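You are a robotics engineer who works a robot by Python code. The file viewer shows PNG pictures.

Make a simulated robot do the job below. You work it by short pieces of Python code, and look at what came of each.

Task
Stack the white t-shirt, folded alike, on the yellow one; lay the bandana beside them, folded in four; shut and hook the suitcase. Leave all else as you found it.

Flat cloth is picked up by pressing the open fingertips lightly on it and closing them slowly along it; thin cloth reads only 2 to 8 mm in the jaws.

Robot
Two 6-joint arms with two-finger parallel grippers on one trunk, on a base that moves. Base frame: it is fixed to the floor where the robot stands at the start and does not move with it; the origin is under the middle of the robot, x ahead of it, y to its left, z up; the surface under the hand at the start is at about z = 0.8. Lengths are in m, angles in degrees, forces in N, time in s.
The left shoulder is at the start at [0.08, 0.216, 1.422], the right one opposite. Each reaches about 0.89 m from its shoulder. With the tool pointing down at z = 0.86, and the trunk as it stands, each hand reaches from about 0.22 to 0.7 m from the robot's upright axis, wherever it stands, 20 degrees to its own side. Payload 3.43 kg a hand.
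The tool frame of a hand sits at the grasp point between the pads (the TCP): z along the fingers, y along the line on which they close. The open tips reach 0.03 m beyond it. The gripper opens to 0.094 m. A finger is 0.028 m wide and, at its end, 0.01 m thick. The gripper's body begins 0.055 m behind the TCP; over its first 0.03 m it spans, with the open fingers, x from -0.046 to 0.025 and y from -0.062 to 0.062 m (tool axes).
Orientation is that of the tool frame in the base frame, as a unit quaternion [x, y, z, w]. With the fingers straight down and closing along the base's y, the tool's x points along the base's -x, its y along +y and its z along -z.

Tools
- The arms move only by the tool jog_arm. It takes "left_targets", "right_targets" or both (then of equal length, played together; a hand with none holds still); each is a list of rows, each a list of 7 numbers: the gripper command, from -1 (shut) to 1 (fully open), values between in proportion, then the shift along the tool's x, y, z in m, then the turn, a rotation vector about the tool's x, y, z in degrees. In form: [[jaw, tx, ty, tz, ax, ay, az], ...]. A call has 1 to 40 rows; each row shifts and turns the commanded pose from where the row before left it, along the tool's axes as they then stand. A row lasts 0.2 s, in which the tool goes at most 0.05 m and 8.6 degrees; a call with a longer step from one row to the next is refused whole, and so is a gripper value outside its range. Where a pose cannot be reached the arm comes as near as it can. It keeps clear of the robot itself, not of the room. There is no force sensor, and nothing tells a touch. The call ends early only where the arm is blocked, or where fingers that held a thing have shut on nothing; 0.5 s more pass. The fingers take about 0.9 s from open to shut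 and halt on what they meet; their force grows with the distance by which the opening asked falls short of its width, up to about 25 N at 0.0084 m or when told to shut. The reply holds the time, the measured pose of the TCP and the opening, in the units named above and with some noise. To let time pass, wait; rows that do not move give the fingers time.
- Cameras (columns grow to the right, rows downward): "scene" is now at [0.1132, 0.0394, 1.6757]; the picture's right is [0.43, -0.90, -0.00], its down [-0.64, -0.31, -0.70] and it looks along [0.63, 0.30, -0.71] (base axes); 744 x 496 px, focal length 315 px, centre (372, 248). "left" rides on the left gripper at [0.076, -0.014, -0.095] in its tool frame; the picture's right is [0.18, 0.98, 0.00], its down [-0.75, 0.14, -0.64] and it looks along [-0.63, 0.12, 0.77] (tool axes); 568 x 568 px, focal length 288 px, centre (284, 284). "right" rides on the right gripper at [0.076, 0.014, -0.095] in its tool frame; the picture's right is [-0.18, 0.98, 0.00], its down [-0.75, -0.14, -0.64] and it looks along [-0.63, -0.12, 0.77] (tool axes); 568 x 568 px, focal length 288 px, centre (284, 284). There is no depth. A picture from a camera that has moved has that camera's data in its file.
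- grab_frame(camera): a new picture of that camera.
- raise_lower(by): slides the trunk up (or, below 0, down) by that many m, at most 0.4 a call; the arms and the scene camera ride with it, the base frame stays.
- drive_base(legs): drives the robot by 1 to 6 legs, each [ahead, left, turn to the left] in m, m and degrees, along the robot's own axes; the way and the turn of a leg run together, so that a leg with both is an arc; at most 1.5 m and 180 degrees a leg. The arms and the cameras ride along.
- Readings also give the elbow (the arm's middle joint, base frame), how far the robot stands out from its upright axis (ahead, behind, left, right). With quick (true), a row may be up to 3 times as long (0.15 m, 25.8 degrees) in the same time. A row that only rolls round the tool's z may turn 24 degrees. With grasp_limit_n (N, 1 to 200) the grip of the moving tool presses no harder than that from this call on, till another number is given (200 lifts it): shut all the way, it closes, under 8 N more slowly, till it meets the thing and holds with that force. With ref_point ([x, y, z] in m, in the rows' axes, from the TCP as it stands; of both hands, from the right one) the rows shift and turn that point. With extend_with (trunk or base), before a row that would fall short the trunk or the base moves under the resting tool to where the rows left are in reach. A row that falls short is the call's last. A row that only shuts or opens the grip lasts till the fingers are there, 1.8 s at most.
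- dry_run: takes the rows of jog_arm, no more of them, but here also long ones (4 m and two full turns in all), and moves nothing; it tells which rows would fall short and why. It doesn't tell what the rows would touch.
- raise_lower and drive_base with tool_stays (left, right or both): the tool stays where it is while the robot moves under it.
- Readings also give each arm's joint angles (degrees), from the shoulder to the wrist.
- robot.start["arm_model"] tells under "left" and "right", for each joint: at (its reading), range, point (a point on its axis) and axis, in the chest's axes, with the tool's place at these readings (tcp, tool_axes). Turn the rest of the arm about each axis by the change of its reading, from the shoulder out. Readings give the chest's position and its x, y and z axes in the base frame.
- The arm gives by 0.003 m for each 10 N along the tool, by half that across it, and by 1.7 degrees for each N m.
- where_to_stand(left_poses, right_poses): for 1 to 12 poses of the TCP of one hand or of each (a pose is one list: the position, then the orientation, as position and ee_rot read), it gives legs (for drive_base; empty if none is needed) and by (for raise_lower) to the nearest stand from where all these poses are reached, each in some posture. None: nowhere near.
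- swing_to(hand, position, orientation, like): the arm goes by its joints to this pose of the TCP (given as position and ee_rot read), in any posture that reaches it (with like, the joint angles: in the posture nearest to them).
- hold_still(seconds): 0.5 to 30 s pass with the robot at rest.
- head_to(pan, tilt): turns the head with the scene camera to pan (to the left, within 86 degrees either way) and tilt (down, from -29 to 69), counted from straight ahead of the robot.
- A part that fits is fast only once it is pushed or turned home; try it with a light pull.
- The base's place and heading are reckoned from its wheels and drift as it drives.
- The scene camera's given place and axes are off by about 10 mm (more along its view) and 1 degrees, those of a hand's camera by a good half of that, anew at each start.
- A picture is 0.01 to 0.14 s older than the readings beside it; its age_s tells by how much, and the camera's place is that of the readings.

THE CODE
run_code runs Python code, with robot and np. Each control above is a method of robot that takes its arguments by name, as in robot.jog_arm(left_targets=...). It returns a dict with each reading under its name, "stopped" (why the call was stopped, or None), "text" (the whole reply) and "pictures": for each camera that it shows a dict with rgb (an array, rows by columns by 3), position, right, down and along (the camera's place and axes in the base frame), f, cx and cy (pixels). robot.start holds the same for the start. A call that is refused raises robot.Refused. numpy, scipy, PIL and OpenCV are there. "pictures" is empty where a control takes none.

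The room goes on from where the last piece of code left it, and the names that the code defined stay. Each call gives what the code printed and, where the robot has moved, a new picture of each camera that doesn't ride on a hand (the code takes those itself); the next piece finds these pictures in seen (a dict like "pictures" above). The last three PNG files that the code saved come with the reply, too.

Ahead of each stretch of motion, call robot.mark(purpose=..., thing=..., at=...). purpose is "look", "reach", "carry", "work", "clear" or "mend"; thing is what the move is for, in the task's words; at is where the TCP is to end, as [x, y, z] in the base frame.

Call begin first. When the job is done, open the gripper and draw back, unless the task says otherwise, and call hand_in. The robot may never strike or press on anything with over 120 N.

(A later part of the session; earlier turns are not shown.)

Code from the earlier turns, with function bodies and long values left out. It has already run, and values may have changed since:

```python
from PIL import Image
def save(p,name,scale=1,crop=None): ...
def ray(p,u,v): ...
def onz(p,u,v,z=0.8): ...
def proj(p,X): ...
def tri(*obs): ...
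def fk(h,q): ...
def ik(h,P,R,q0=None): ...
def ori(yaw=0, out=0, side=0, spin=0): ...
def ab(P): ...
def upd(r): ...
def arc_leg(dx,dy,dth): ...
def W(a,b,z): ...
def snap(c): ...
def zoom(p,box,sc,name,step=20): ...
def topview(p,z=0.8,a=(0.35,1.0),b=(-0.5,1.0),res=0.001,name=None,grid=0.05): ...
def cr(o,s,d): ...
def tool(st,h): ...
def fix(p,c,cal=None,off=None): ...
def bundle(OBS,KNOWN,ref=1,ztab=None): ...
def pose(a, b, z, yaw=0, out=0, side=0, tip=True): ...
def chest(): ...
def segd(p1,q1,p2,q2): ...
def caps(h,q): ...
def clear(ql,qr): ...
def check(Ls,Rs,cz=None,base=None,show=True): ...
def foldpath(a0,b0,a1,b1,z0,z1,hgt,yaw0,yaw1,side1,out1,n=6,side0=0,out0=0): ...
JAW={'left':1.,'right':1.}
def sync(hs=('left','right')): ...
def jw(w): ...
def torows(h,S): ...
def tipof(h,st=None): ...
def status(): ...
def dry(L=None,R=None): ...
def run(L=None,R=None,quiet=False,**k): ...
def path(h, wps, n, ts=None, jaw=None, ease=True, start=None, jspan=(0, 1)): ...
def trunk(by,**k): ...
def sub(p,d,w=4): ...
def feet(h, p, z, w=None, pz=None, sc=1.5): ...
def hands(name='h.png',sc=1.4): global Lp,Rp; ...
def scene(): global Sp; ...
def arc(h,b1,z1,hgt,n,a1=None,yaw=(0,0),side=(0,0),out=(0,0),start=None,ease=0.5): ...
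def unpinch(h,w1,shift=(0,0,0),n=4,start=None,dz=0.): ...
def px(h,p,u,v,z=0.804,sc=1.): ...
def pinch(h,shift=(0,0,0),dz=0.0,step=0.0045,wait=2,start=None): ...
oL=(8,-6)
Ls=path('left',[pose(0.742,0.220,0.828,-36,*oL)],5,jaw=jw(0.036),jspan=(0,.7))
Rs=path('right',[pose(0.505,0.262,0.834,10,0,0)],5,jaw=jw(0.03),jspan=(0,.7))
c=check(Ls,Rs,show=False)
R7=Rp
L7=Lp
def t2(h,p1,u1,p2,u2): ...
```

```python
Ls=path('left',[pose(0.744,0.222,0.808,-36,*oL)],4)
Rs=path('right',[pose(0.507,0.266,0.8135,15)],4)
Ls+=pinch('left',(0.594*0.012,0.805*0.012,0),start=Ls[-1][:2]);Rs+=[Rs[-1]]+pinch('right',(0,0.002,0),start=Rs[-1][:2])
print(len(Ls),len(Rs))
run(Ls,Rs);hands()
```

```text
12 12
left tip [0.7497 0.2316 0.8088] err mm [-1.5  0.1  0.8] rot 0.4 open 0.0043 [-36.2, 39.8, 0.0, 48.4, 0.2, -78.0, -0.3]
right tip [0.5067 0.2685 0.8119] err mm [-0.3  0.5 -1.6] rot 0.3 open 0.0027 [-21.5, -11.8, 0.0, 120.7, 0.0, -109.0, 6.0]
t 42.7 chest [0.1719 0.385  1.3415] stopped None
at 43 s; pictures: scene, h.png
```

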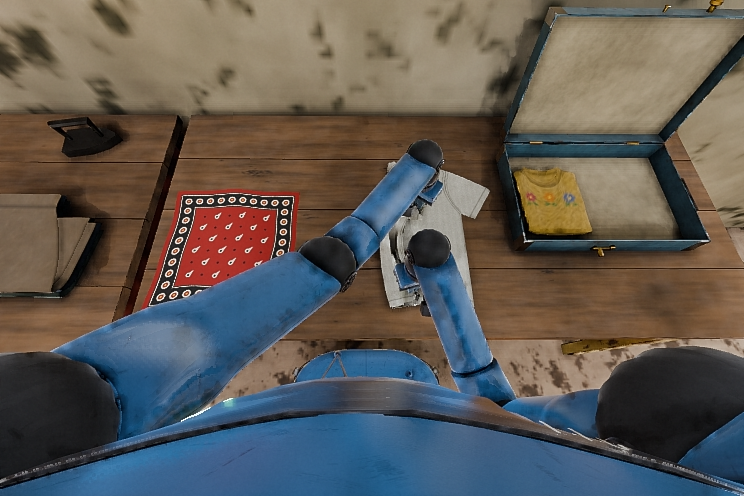

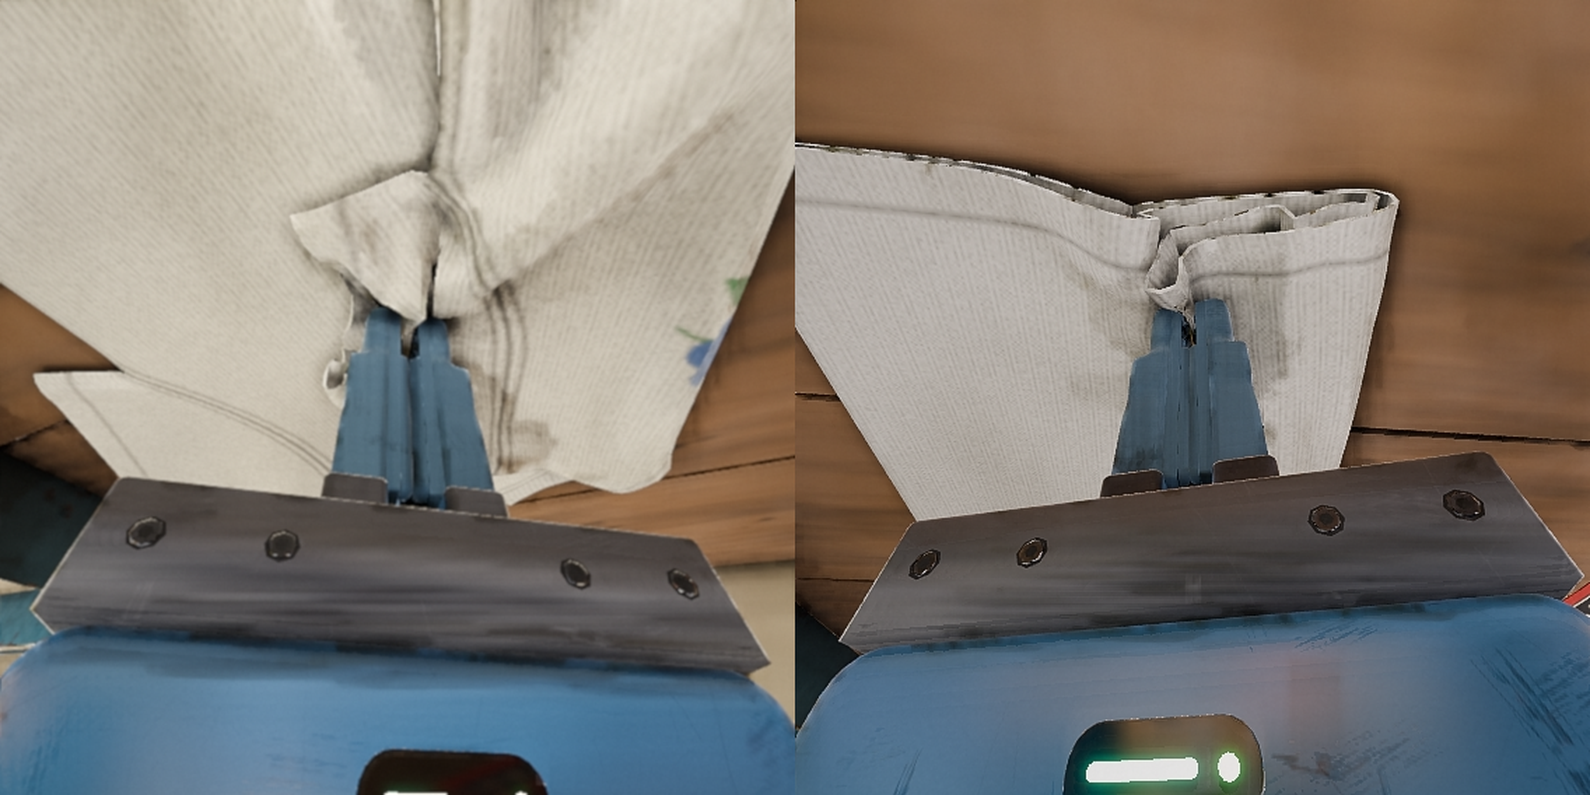

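```python
Ls=path('left',[pose(0.76,0.265,0.855,-28,6,-3),pose(0.775,0.33,0.89,-12,5,0),pose(0.783,0.39,0.895,4,4,0)],10)
Rs=path('right',[pose(0.503,0.295,0.842,10,3),pose(0.499,0.35,0.858,4,6),pose(0.497,0.40,0.853,0,6)],10)
c=check(Ls,Rs,show=False);print(c.max(0),c.min(0))
if c[:,2].min()>0.008 and c[:,:2].max()<2:
    run(Ls,Rs);hands();scene();topview(Sp,0.806,(0.40,0.95),(-0.05,0.60),0.0006,'t.png');
```

```text
[0.     0.     0.0286] [0.     0.     0.0083]
left tip [0.7822 0.3912 0.895 ] err mm [-0.8  1.3 -0. ] rot 0.4 open 0.0041 [-21.9, 35.3, 0.0, 72.7, -1.3, -104.1, 25.3]
right tip [0.497  0.4005 0.8517] err mm [ 0.1  0.4 -1.3] rot 0.3 open 0.0027 [-46.3, -2.9, 0.0, 119.3, -4.2, -112.1, 44.2]
t 45.8 chest [0.1724 0.3851 1.3415] stopped None
at 46 s; pictures: scene, h.png, t.png
```

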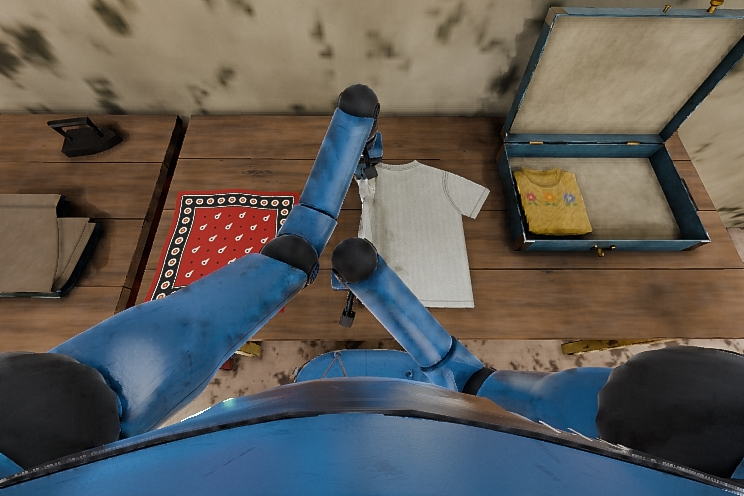

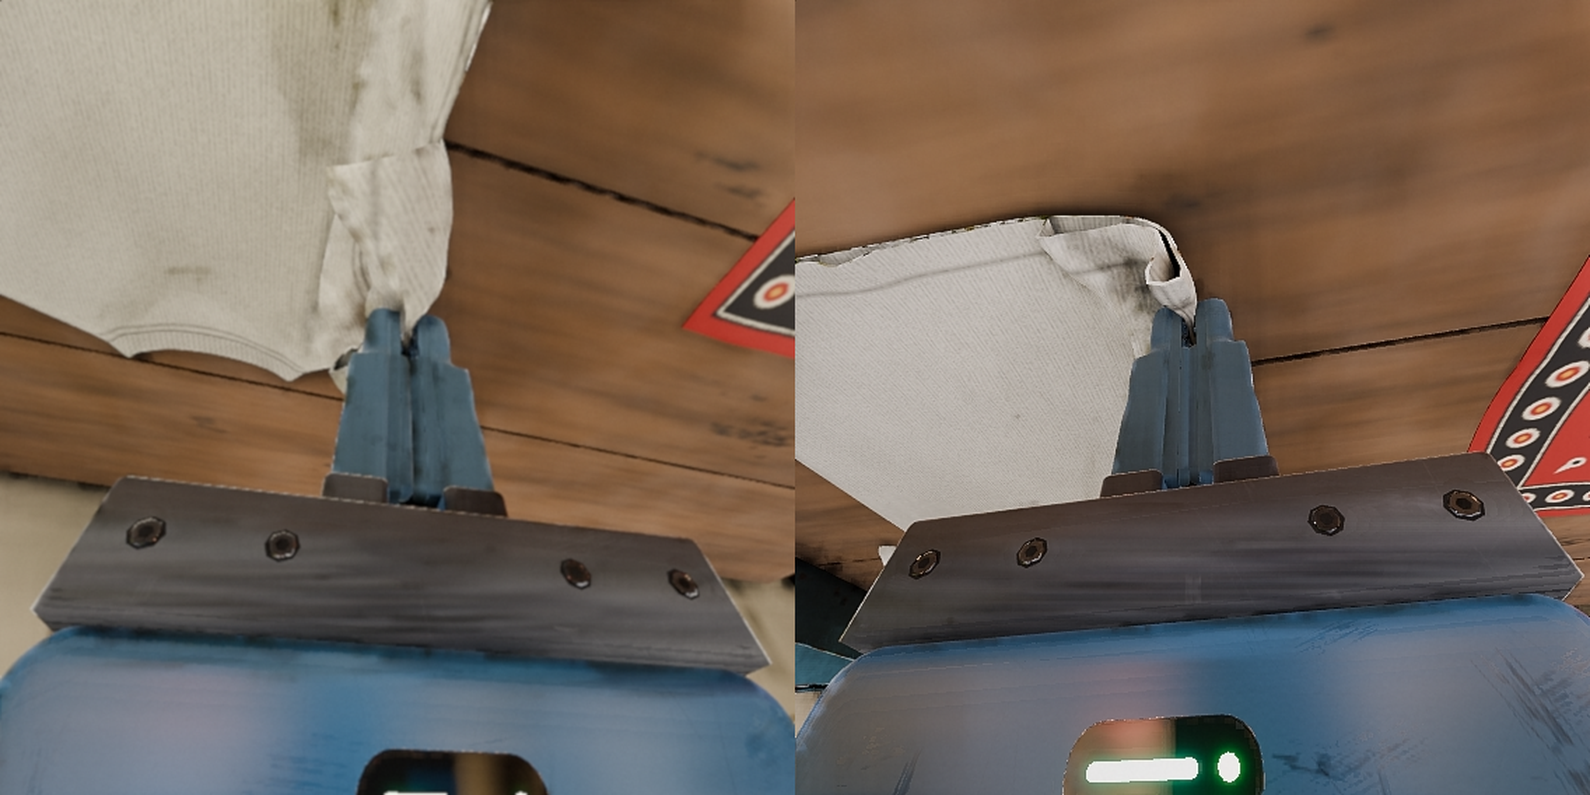

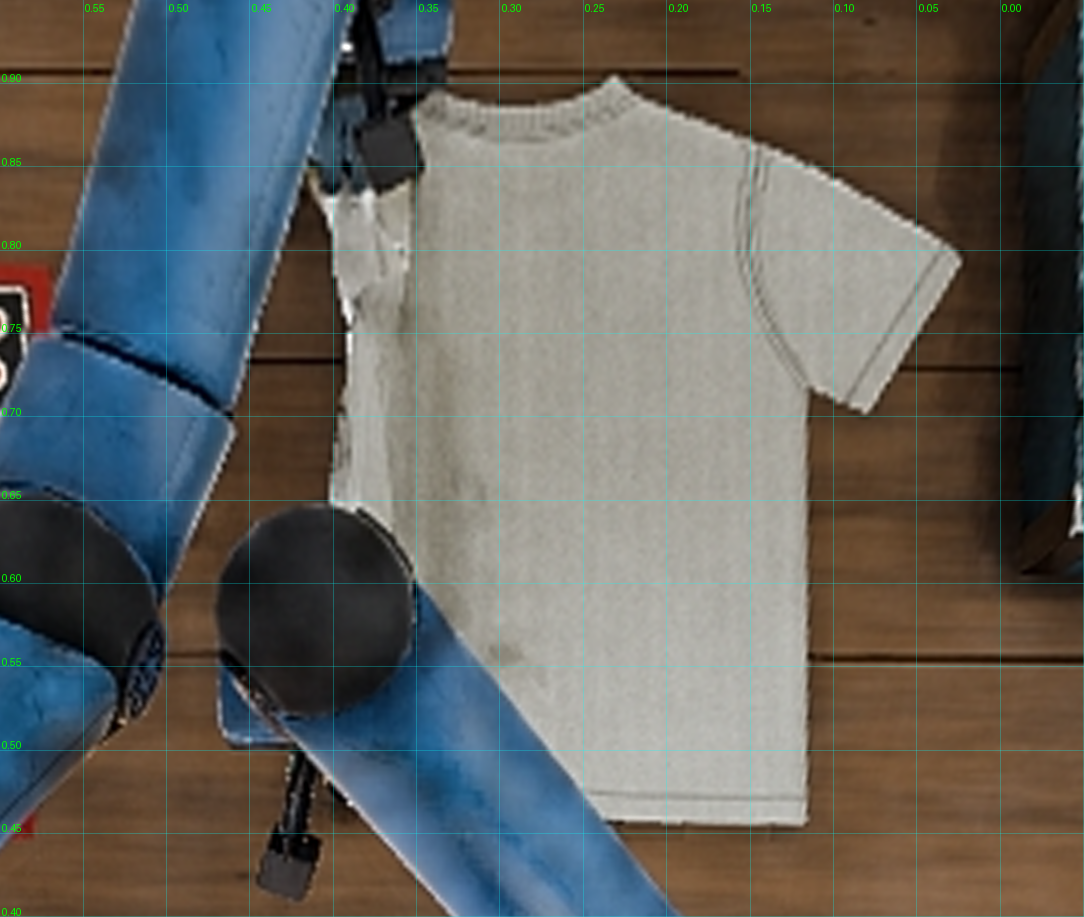

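```python
Ls=path('left',[pose(0.783,0.335,0.885,-12,6,0),pose(0.782,0.292,0.848,-28,9,-2),pose(0.781,0.283,0.816,-32,10,-4)],11)
Rs=path('right',[pose(0.497,0.355,0.853,0,4,12),pose(0.497,0.32,0.836,0,2,24),pose(0.497,0.307,0.817,0,1,30)],11)
c=check(Ls,Rs,show=False);print(c.max(0),c.min(0))
robot.mark(purpose='work',thing='white t-shirt: fold the left side in',at=Ls[-1][0].tolist())
if c[:,2].min()>0.008 and c[:,:2].max()<2:
    run(Ls,Rs);hands();scene();topview(Sp,0.806,(0.40,0.95),(-0.05,0.60),0.0006,'t.png');
```

```text
[0.     0.     0.0932] [0.     0.     0.0144]
left tip [0.7797 0.2837 0.8154] err mm [-1.3  0.8 -0.6] rot 0.2 open 0.0038 [-31.5, 38.1, 0.0, 52.6, -1.8, -80.1, -0.4]
right tip [0.4971 0.3073 0.8162] err mm [ 0.3  0.2 -0.9] rot 0.4 open 0.0027 [-5.0, -17.4, 0.0, 120.3, 30.3, -98.3, 10.0]
t 49.4 chest [0.1722 0.3852 1.3415] stopped None
at 50 s; pictures: scene, h.png, t.png
```

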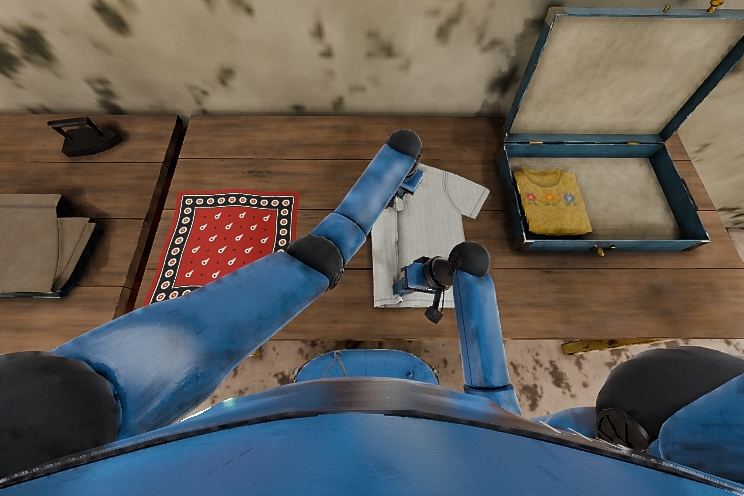

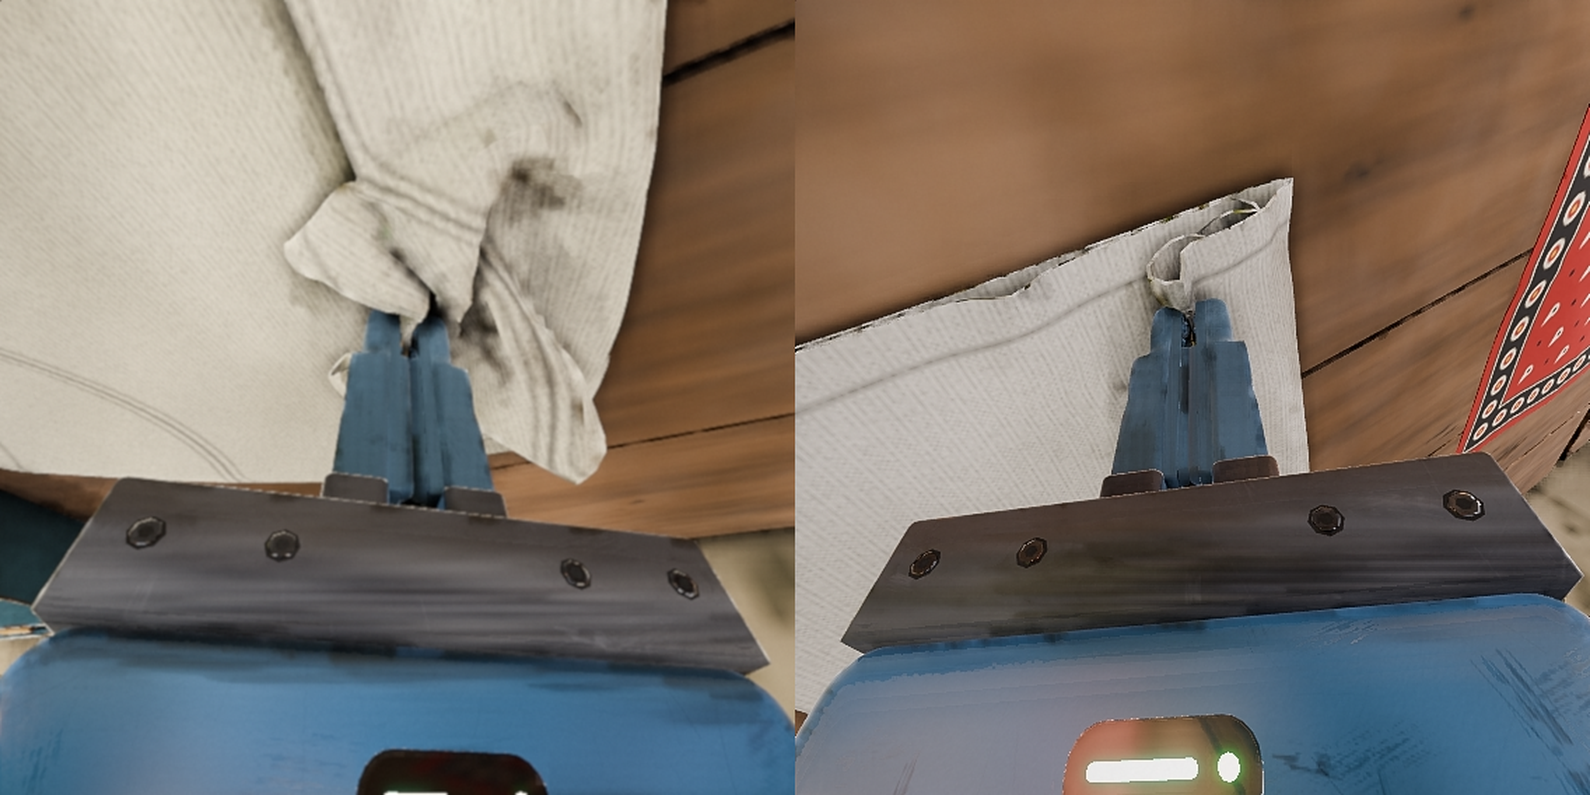

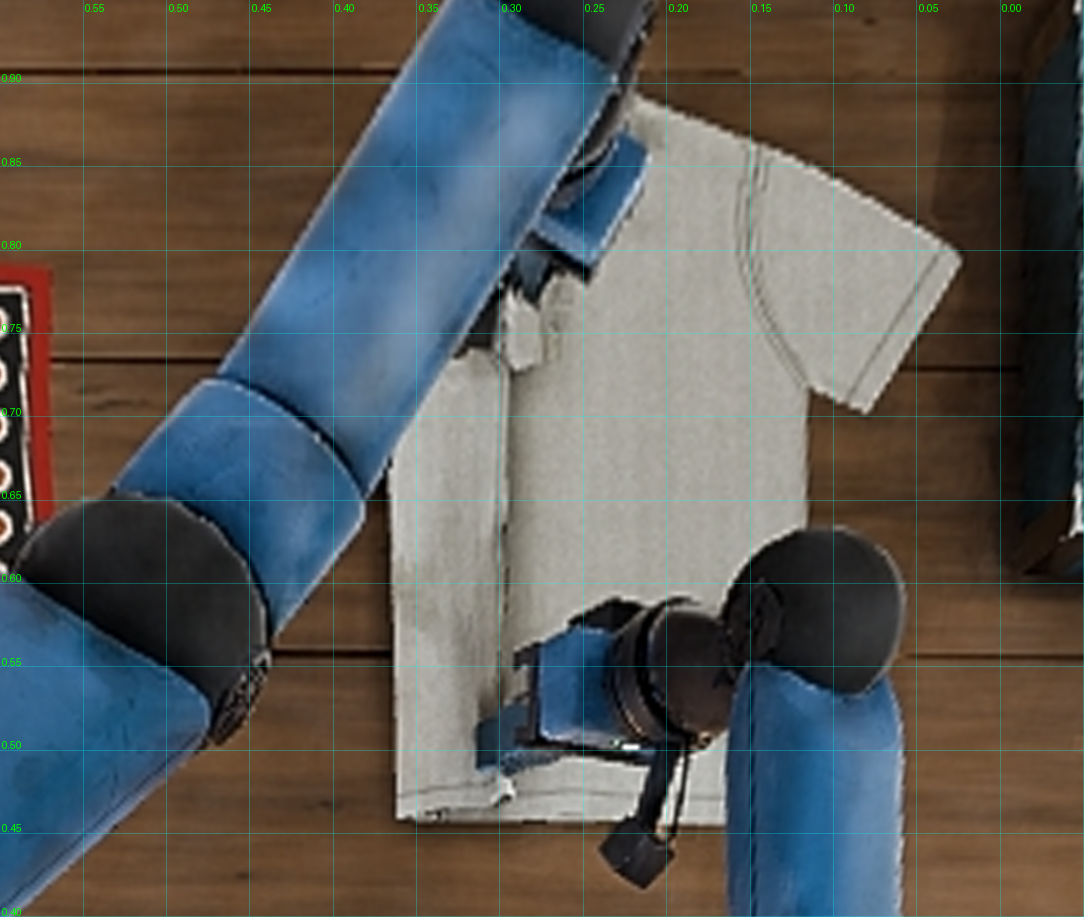

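```python
for z in(0.808,0.83):
    print([px('left',Lp,u,v,z,1.4) for u,v in((662,80),(635,280),(598,392),(605,450),(580,483),(355,178))])
zoom(Lp,(190,40,500,360),3.5,'a.png')
```

```text
[array([0.7307, 0.369 , 0.808 ]), array([0.788 , 0.3657, 0.808 ]), array([0.8461, 0.3532, 0.808 ]), array([0.8999, 0.3558, 0.808 ]), array([0.9354, 0.3413, 0.808 ]), array([0.7235, 0.2928, 0.808 ])]
[array([0.7219, 0.3601, 0.83  ]), array([0.7683, 0.3575, 0.83  ]), array([0.8156, 0.3473, 0.83  ]), array([0.8593, 0.3494, 0.83  ]), array([0.888 , 0.3377, 0.83  ]), array([0.716 , 0.2983, 0.83  ])]
at 50 s; pictures: a.png
```

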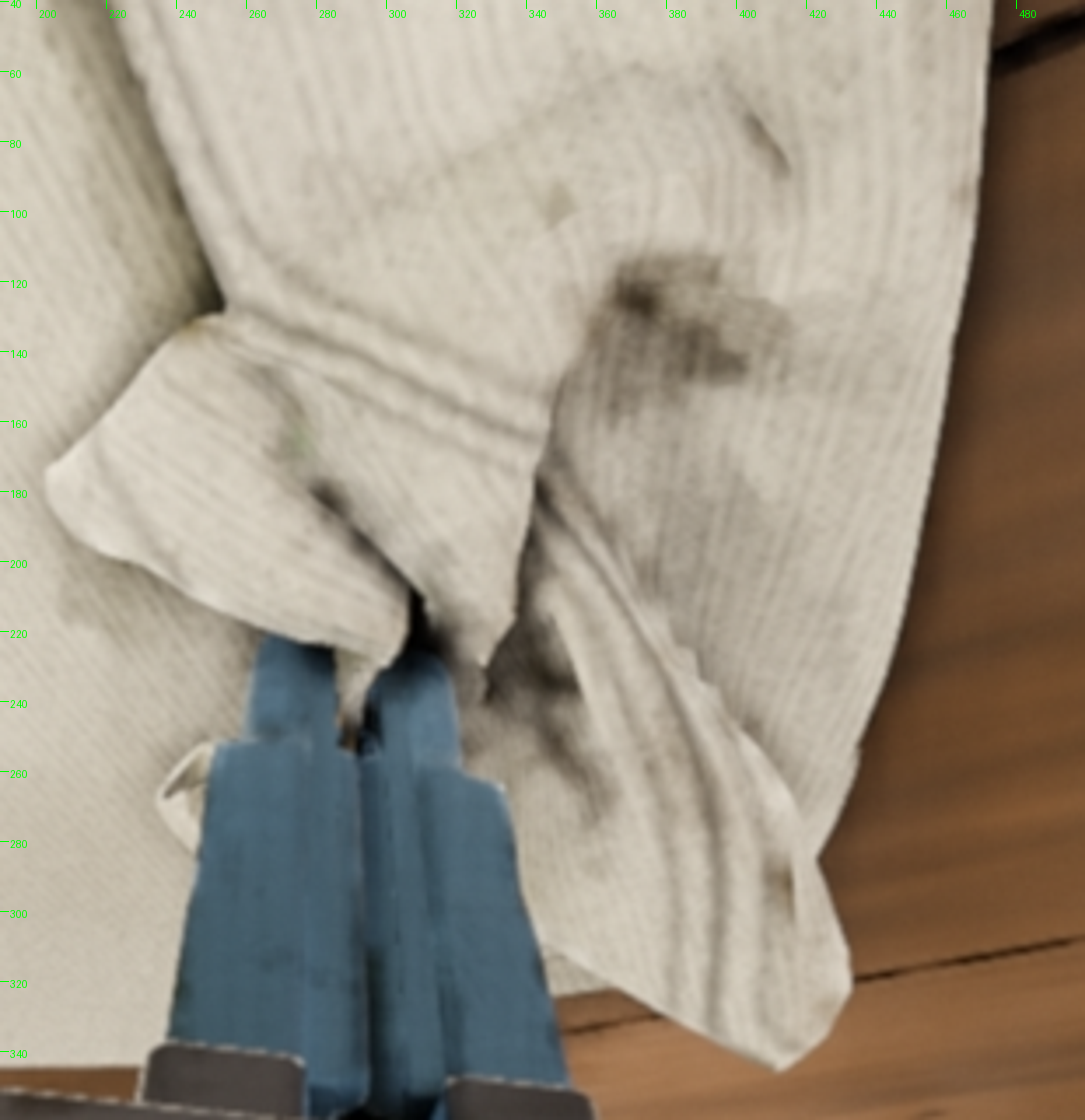

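```python
Ls=path('left',[pose(0.773,0.272,0.834,-33,10,-4),pose(0.766,0.257,0.816,-34,10,-4)],5)
c=check(Ls,None,show=False);print(c.max(0),c.min(0))
run(Ls);hands()
for z in(0.808,):
    pass
topview(fix(Lp,'left'),0.809,(0.62,0.95),(0.15,0.42),0.0004,'t.png');
```

```text
[0.     0.     0.0931] [0.     0.     0.0812]
left tip [0.7644 0.2569 0.8154] err mm [-1.5 -0.1 -0.6] rot 0.3 open 0.0038 [-34.5, 38.8, 0.0, 51.4, -2.3, -79.9, 0.3]
right tip [0.497  0.3072 0.8162] err mm [ 0.2  0.1 -0.9] rot 0.4 open 0.0027 [-5.0, -17.4, 0.0, 120.3, 30.3, -98.3, 10.0]
t 51.0 chest [0.1722 0.385  1.3415] stopped None
at 51 s; pictures: scene, h.png, t.png
```

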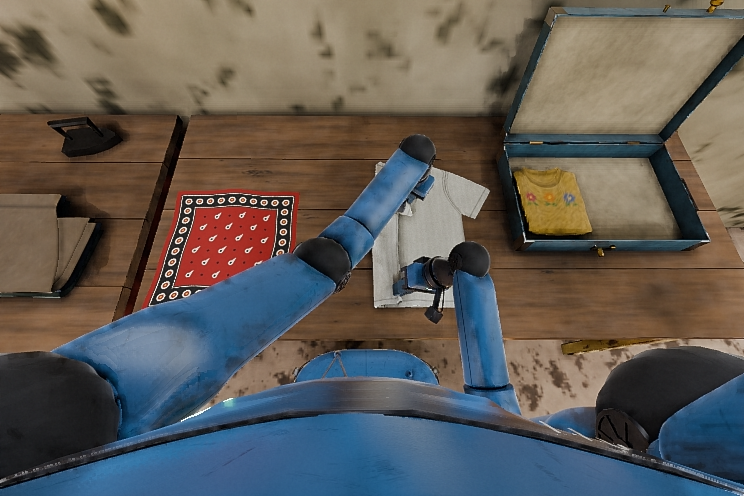

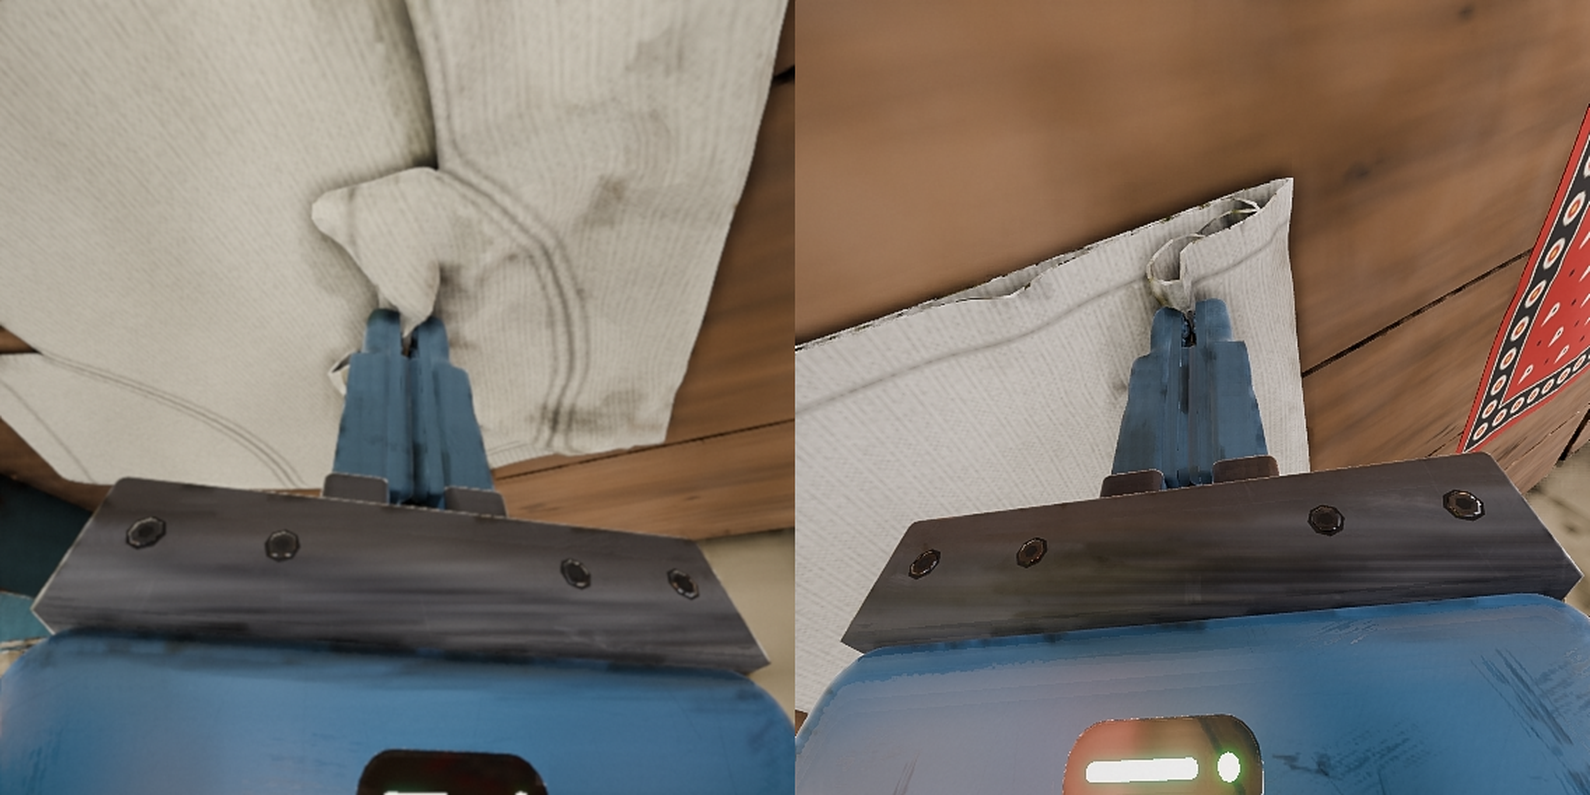

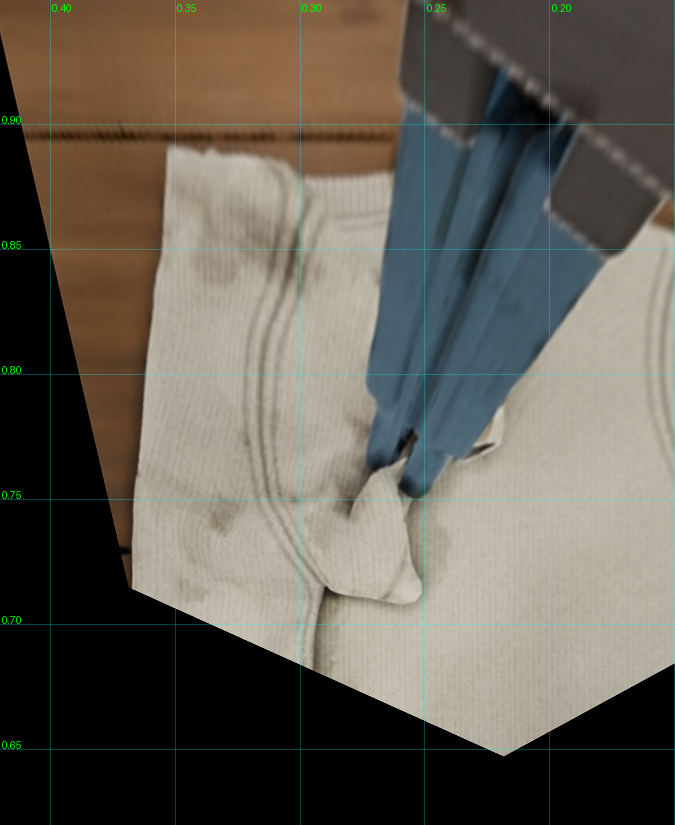

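```python
Ls=unpinch('left',0.04,(-0.56*0.016,-0.83*0.016,0),n=3,dz=0.002);Rs=unpinch('right',0.032,(0,-0.011,0),n=3,dz=0.006)
Ls+=[Ls[-1]];Rs+=[Rs[-1]]
JAW['left']=jw(0.04);JAW['right']=jw(0.032)
Ls+=path('left',[pose(0.762,0.25,0.848,-30,10,-3),pose(0.80,0.31,0.85,-10,12,0),pose(0.825,0.346,0.836,0,12,0)],10,ts=[.25,.65,1],start=Ls[-1][:2],jaw=jw(0.032),jspan=(.5,.6))
Rs+=path('right',[pose(0.497,0.29,0.85,0,2,24),pose(0.492,0.325,0.85,0,4,8),pose(0.488,0.352,0.836,0,2,0)],10,ts=[.25,.65,1],start=Rs[-1][:2])
c=check(Ls,Rs,show=False);print(c.max(0),c.min(0))
robot.mark(purpose='reach',thing='white t-shirt (folded left edge)',at=pose(0.825,0.346,0.806,0,12)[0].tolist())
if c[:,2].min()>0.008 and c[:,:2].max()<2:
    run(Ls,Rs);hands();scene();topview(Sp,0.806,(0.40,0.95),(-0.05,0.60),0.0006,'t.png');
    Image.fromarray(np.hstack([feet('left',Lp,.807),feet('right',Rp,.807)])).save('h.png')
```

```text
[0.     0.     0.0797] [0.     0.     0.0312]
left tip [0.824  0.3464 0.8356] err mm [-0.9  0.6 -0.3] rot 0.5 open 0.0319 [-25.5, 40.1, 0.0, 52.6, -4.9, -81.9, 25.6]
right tip [0.4873 0.3519 0.8354] err mm [-0.6 -0.1 -0.6] rot 0.3 open 0.0319 [-38.8, -8.0, 0.0, 121.5, -1.1, -112.0, 37.9]
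t 54.2 chest [0.1723 0.3851 1.3415] stopped None
at 54 s; pictures: scene, t.png, h.png
```

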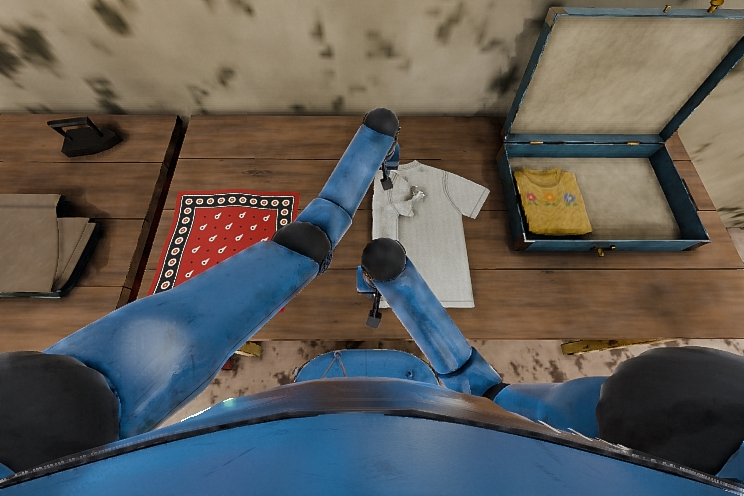

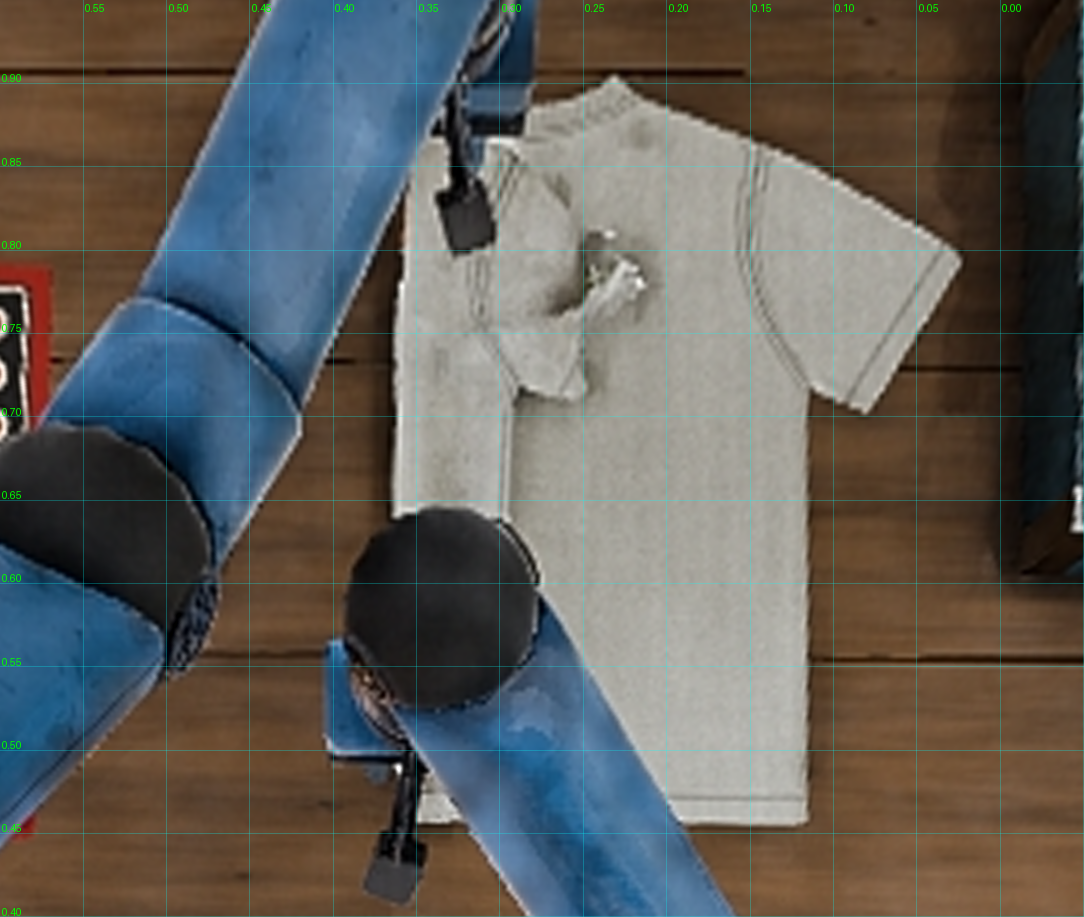

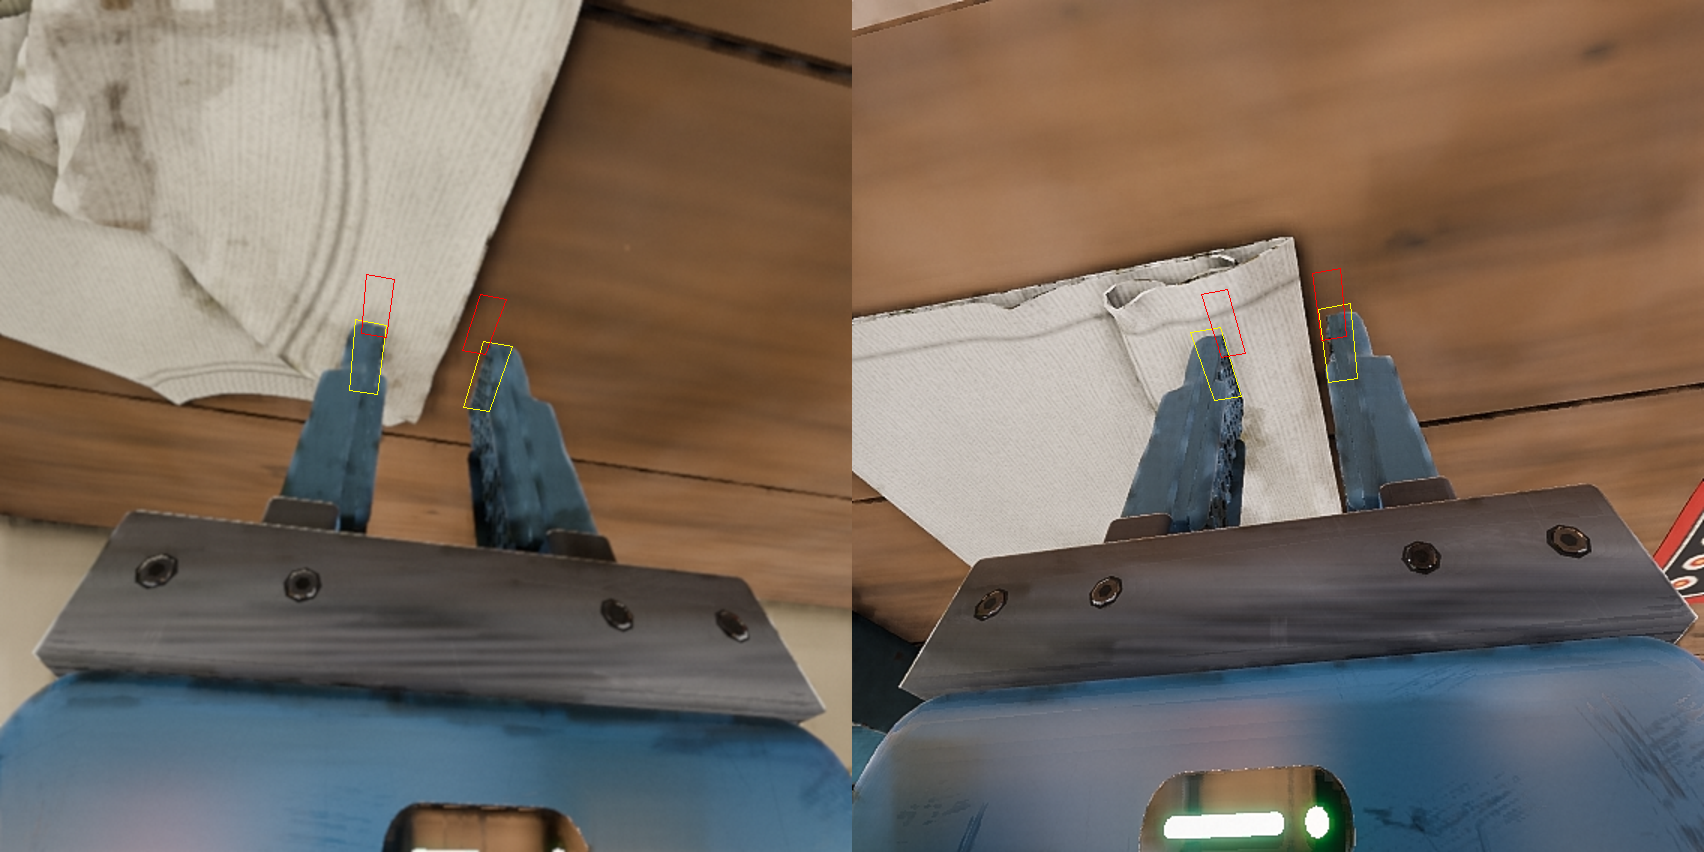

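```python
Ls=path('left',[pose(0.826,0.344,0.805,-3,12,-4)],5)
Rs=path('right',[pose(0.488,0.350,0.803,0,1,-4)],5)
Ls+=[Ls[-1]]+pinch('left',(0,-0.011,0),start=Ls[-1][:2]);Rs+=[Rs[-1]]+pinch('right',(0,-0.011,0),start=Rs[-1][:2])
c=check(Ls,Rs,show=False);print(c.max(0),c.min(0))
robot.mark(purpose='work',thing='white t-shirt: pinch the folded edge',at=Ls[-1][0].tolist())
if c[:,2].min()>0.008 and c[:,:2].max()<2:
    run(Ls,Rs);hands();scene();topview(Sp,0.806,(0.40,0.95),(-0.05,0.60),0.0006,'t.png');
```

```text
[0.     0.     0.0326] [0.     0.     0.0271]
left tip [0.8249 0.3339 0.8064] err mm [-1.1  1.1  1.4] rot 0.5 open 0.0051 [-25.2, 40.8, 0.0, 45.8, -1.3, -73.9, 21.8]
right tip [0.4876 0.3399 0.8043] err mm [-0.2  0.9  1.3] rot 0.6 open 0.0032 [-38.9, -8.1, 0.0, 115.7, -3.8, -109.6, 37.0]
t 57.2 chest [0.1715 0.3853 1.3415] stopped None
at 57 s; pictures: scene, h.png, t.png
```

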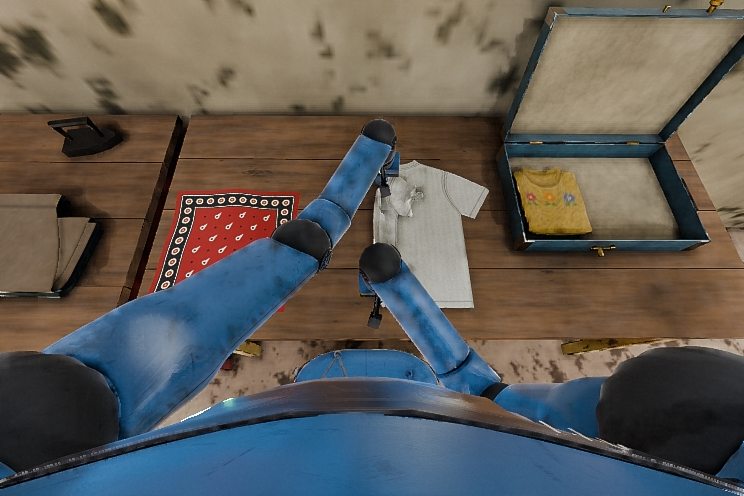

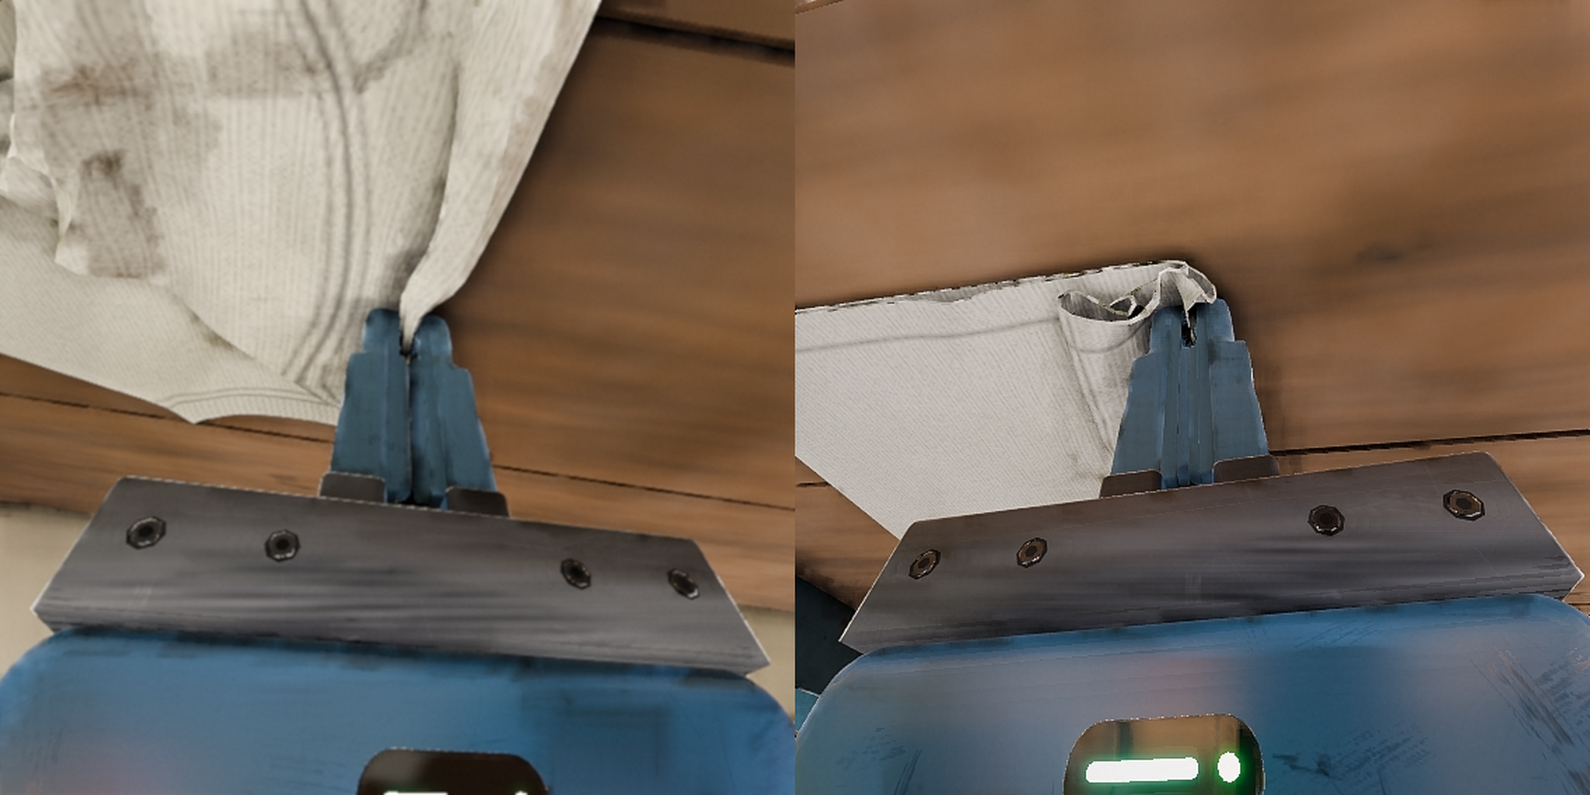

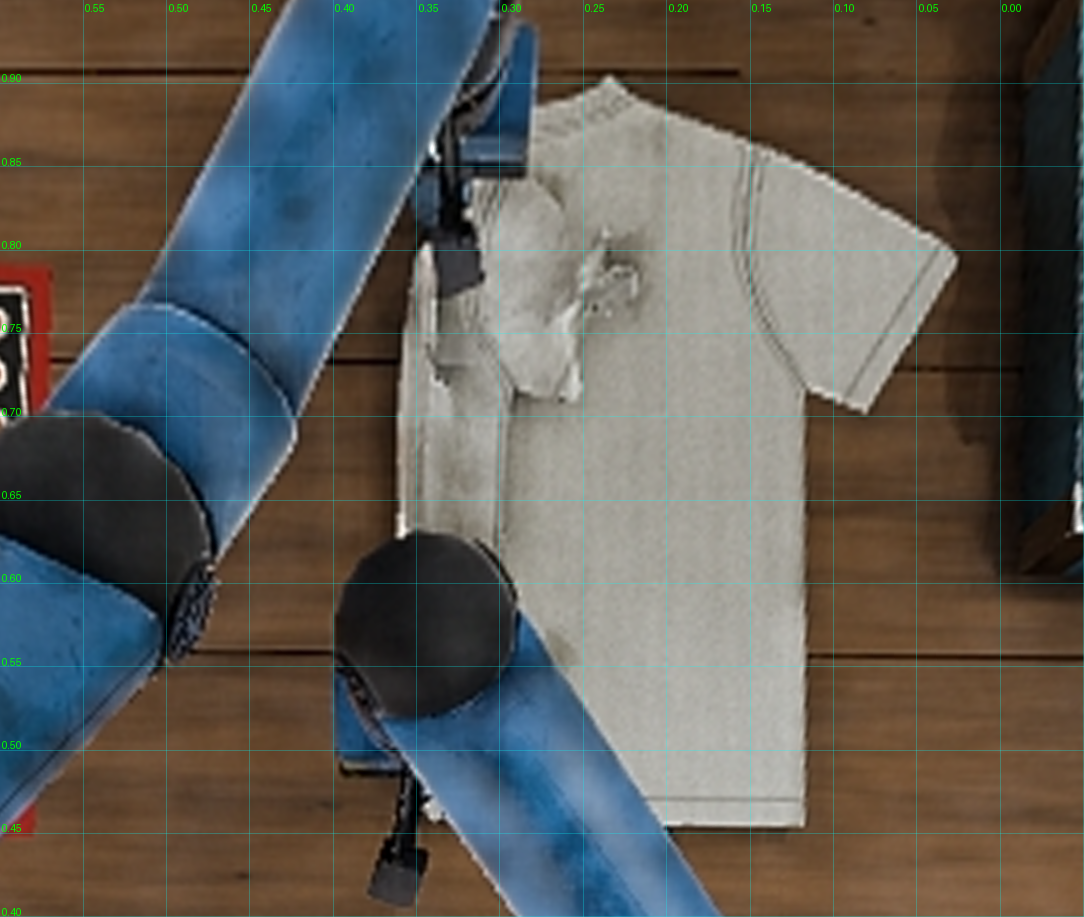

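```python
L1=[pose(0.825,0.31,0.85,-2,13,0),pose(0.825,0.275,0.885,0,16,0)]
R1=[pose(0.488,0.315,0.85,0,3,16),pose(0.488,0.28,0.888,0,6,32)]
print('now');check(L1,R1)
for b0 in(0.25,0.11):
    print(b0);check(L1[-1:],R1[-1:],base=(0.172,b0,0))
L2=[pose(0.825,0.19,0.945,0,20,4),pose(0.825,0.11,0.89,0,20,10),pose(0.825,0.045,0.82,0,22,14)]
R2=[pose(0.488,0.195,0.95,0,10,34),pose(0.488,0.11,0.89,0,5,34),pose(0.488,0.04,0.82,0,2,34)]
check(L2,R2,base=(0.172,0.11,0));
```

```text
now
0 [-29  44  48  -6 -81  28] 0 [ -20  -16  130   15 -105   24] 0 clr 0.085
1 [-32  45  51  -9 -83  33] 0 [   3  -20  134   34 -107    7] 0 clr 0.099
0.25
0 [-21  33  73  -6 -91  20] 0 [-29 -15 130  25 -94  34] 0 clr 0.038
0.11
0 [ -6  27  82  -2 -94   5] 0 [-50   0 116  16 -87  52] 0 clr -0.027
0 [ -17   31   87  -10 -100   15] 0 [-40  -7 135  20 -97  45] 0 clr -0.007
1 [-27  35  69 -18 -91  27] 0 [-21 -17 132  30 -96  28] 0 clr 0.034
2 [-35  46  36 -25 -73  43] 0 [ -4 -20 121  34 -96   8] 0 clr 0.093
at 57 s; pictures: none, as the robot has not moved
```

```python
for b0 in(0.23,0.20,0.17):
  for cz in(1.3415,):
    print(b0,cz)
    L2=[pose(0.825,0.255,0.905,0,14,-4),pose(0.825,0.19,0.945,0,16,0),pose(0.825,0.11,0.89,0,22,2),pose(0.825,0.045,0.82,0,28,4)]
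    R2=[pose(0.488,0.26,0.905,0,12,38),pose(0.488,0.195,0.95,0,14,40),pose(0.488,0.11,0.89,0,8,36),pose(0.488,0.04,0.82,0,2,30)]
    check(L2,R2,base=(0.172,b0,0),cz=cz);
print('now');check(L2[:1],R2[:1]);
```

```text
0.23 1.3415
0 [-19  34  75  -1 -95  18] 0 [-27 -19 134  28 -86  28] 0 clr 0.057
1 [-27  40  72  -7 -97  25] 0 [ -9 -21 142  38 -99  17] 0 clr 0.073
2 [-35  43  54 -14 -81  36] 0 [  11  -21  133   39 -108    0] 0 clr 0.097
3 [-42  57  12 -27 -52  56] 11 [  22  -17  121   31 -111  -13] 0 clr 0.129
0.2 1.3415
0 [-16  32  78   0 -96  15] 0 [-34 -16 132  25 -84  34] 0 clr 0.041
1 [-24  38  76  -6 -99  22] 0 [-17 -20 142  34 -95  23] 0 clr 0.060
2 [-33  39  61 -14 -83  33] 0 [   3  -21  134   38 -104    6] 0 clr 0.084
3 [-40  51  24 -25 -58  51] 0 [  15  -19  122   31 -107   -7] 0 clr 0.121
0.17 1.3415
0 [-12  31  80   1 -97  12] 0 [-39 -13 129  22 -83  39] 0 clr 0.024
1 [ -21   36   79   -6 -100   19] 0 [-25 -18 140  30 -92  29] 0 clr 0.046
2 [-30  36  67 -13 -85  30] 0 [ -5 -21 134  36 -99  12] 0 clr 0.071
3 [-38  43  40 -22 -64  45] 0 [   8  -20  123   31 -103   -1] 0 clr 0.103
now
0 [-32  48  50  -4 -84  32] 0 [  15  -22  136   42 -108   -3] 0 clr 0.128
at 57 s; pictures: none, as the robot has not moved
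```

```python
Ls=path('left',[pose(0.825,0.30,0.858,-2,13,-4),pose(0.825,0.245,0.912,0,14,-4)],8)
Rs=path('right',[pose(0.488,0.305,0.862,0,7,19),pose(0.488,0.25,0.915,0,13,39)],8)
c=check(Ls,Rs,show=False);print(c.max(0),c.min(0));check(Ls[-1:],Rs[-1:],base=(0.172,0.175,0));dry(Ls,Rs)
robot.mark(purpose='work',thing='white t-shirt: fold the middle over onto the right side',at=pose(0.825,0.05,0.82,0,26,4)[0].tolist())
if c[:,2].min()>0.008 and c[:,:2].max()<2:
    run(Ls,Rs);hands();scene();topview(Sp,0.806,(0.40,0.95),(-0.05,0.60),0.0006,'t.png');
```

```text
[0.    0.    0.132] [0.     0.     0.0432]
0 [-14  32  80   1 -97  14] 0 [-36 -15 132  24 -83  36] 0 clr 0.031
every row is in reach
left tip [0.8242 0.2451 0.9122] err mm [-0.8  0.1  0.2] rot 0.4 open 0.0046 [-33.1, 48.6, 0.0, 50.0, -4.2, -84.6, 32.3]
right tip [0.4887 0.2498 0.9133] err mm [ 0.8 -0.3 -1.7] rot 0.3 open 0.0027 [18.7, -20.9, 0.0, 136.1, 44.4, -111.1, -5.4]
t 59.2 chest [0.1725 0.385  1.3415] stopped None
at 60 s; pictures: scene, h.png, t.png
```

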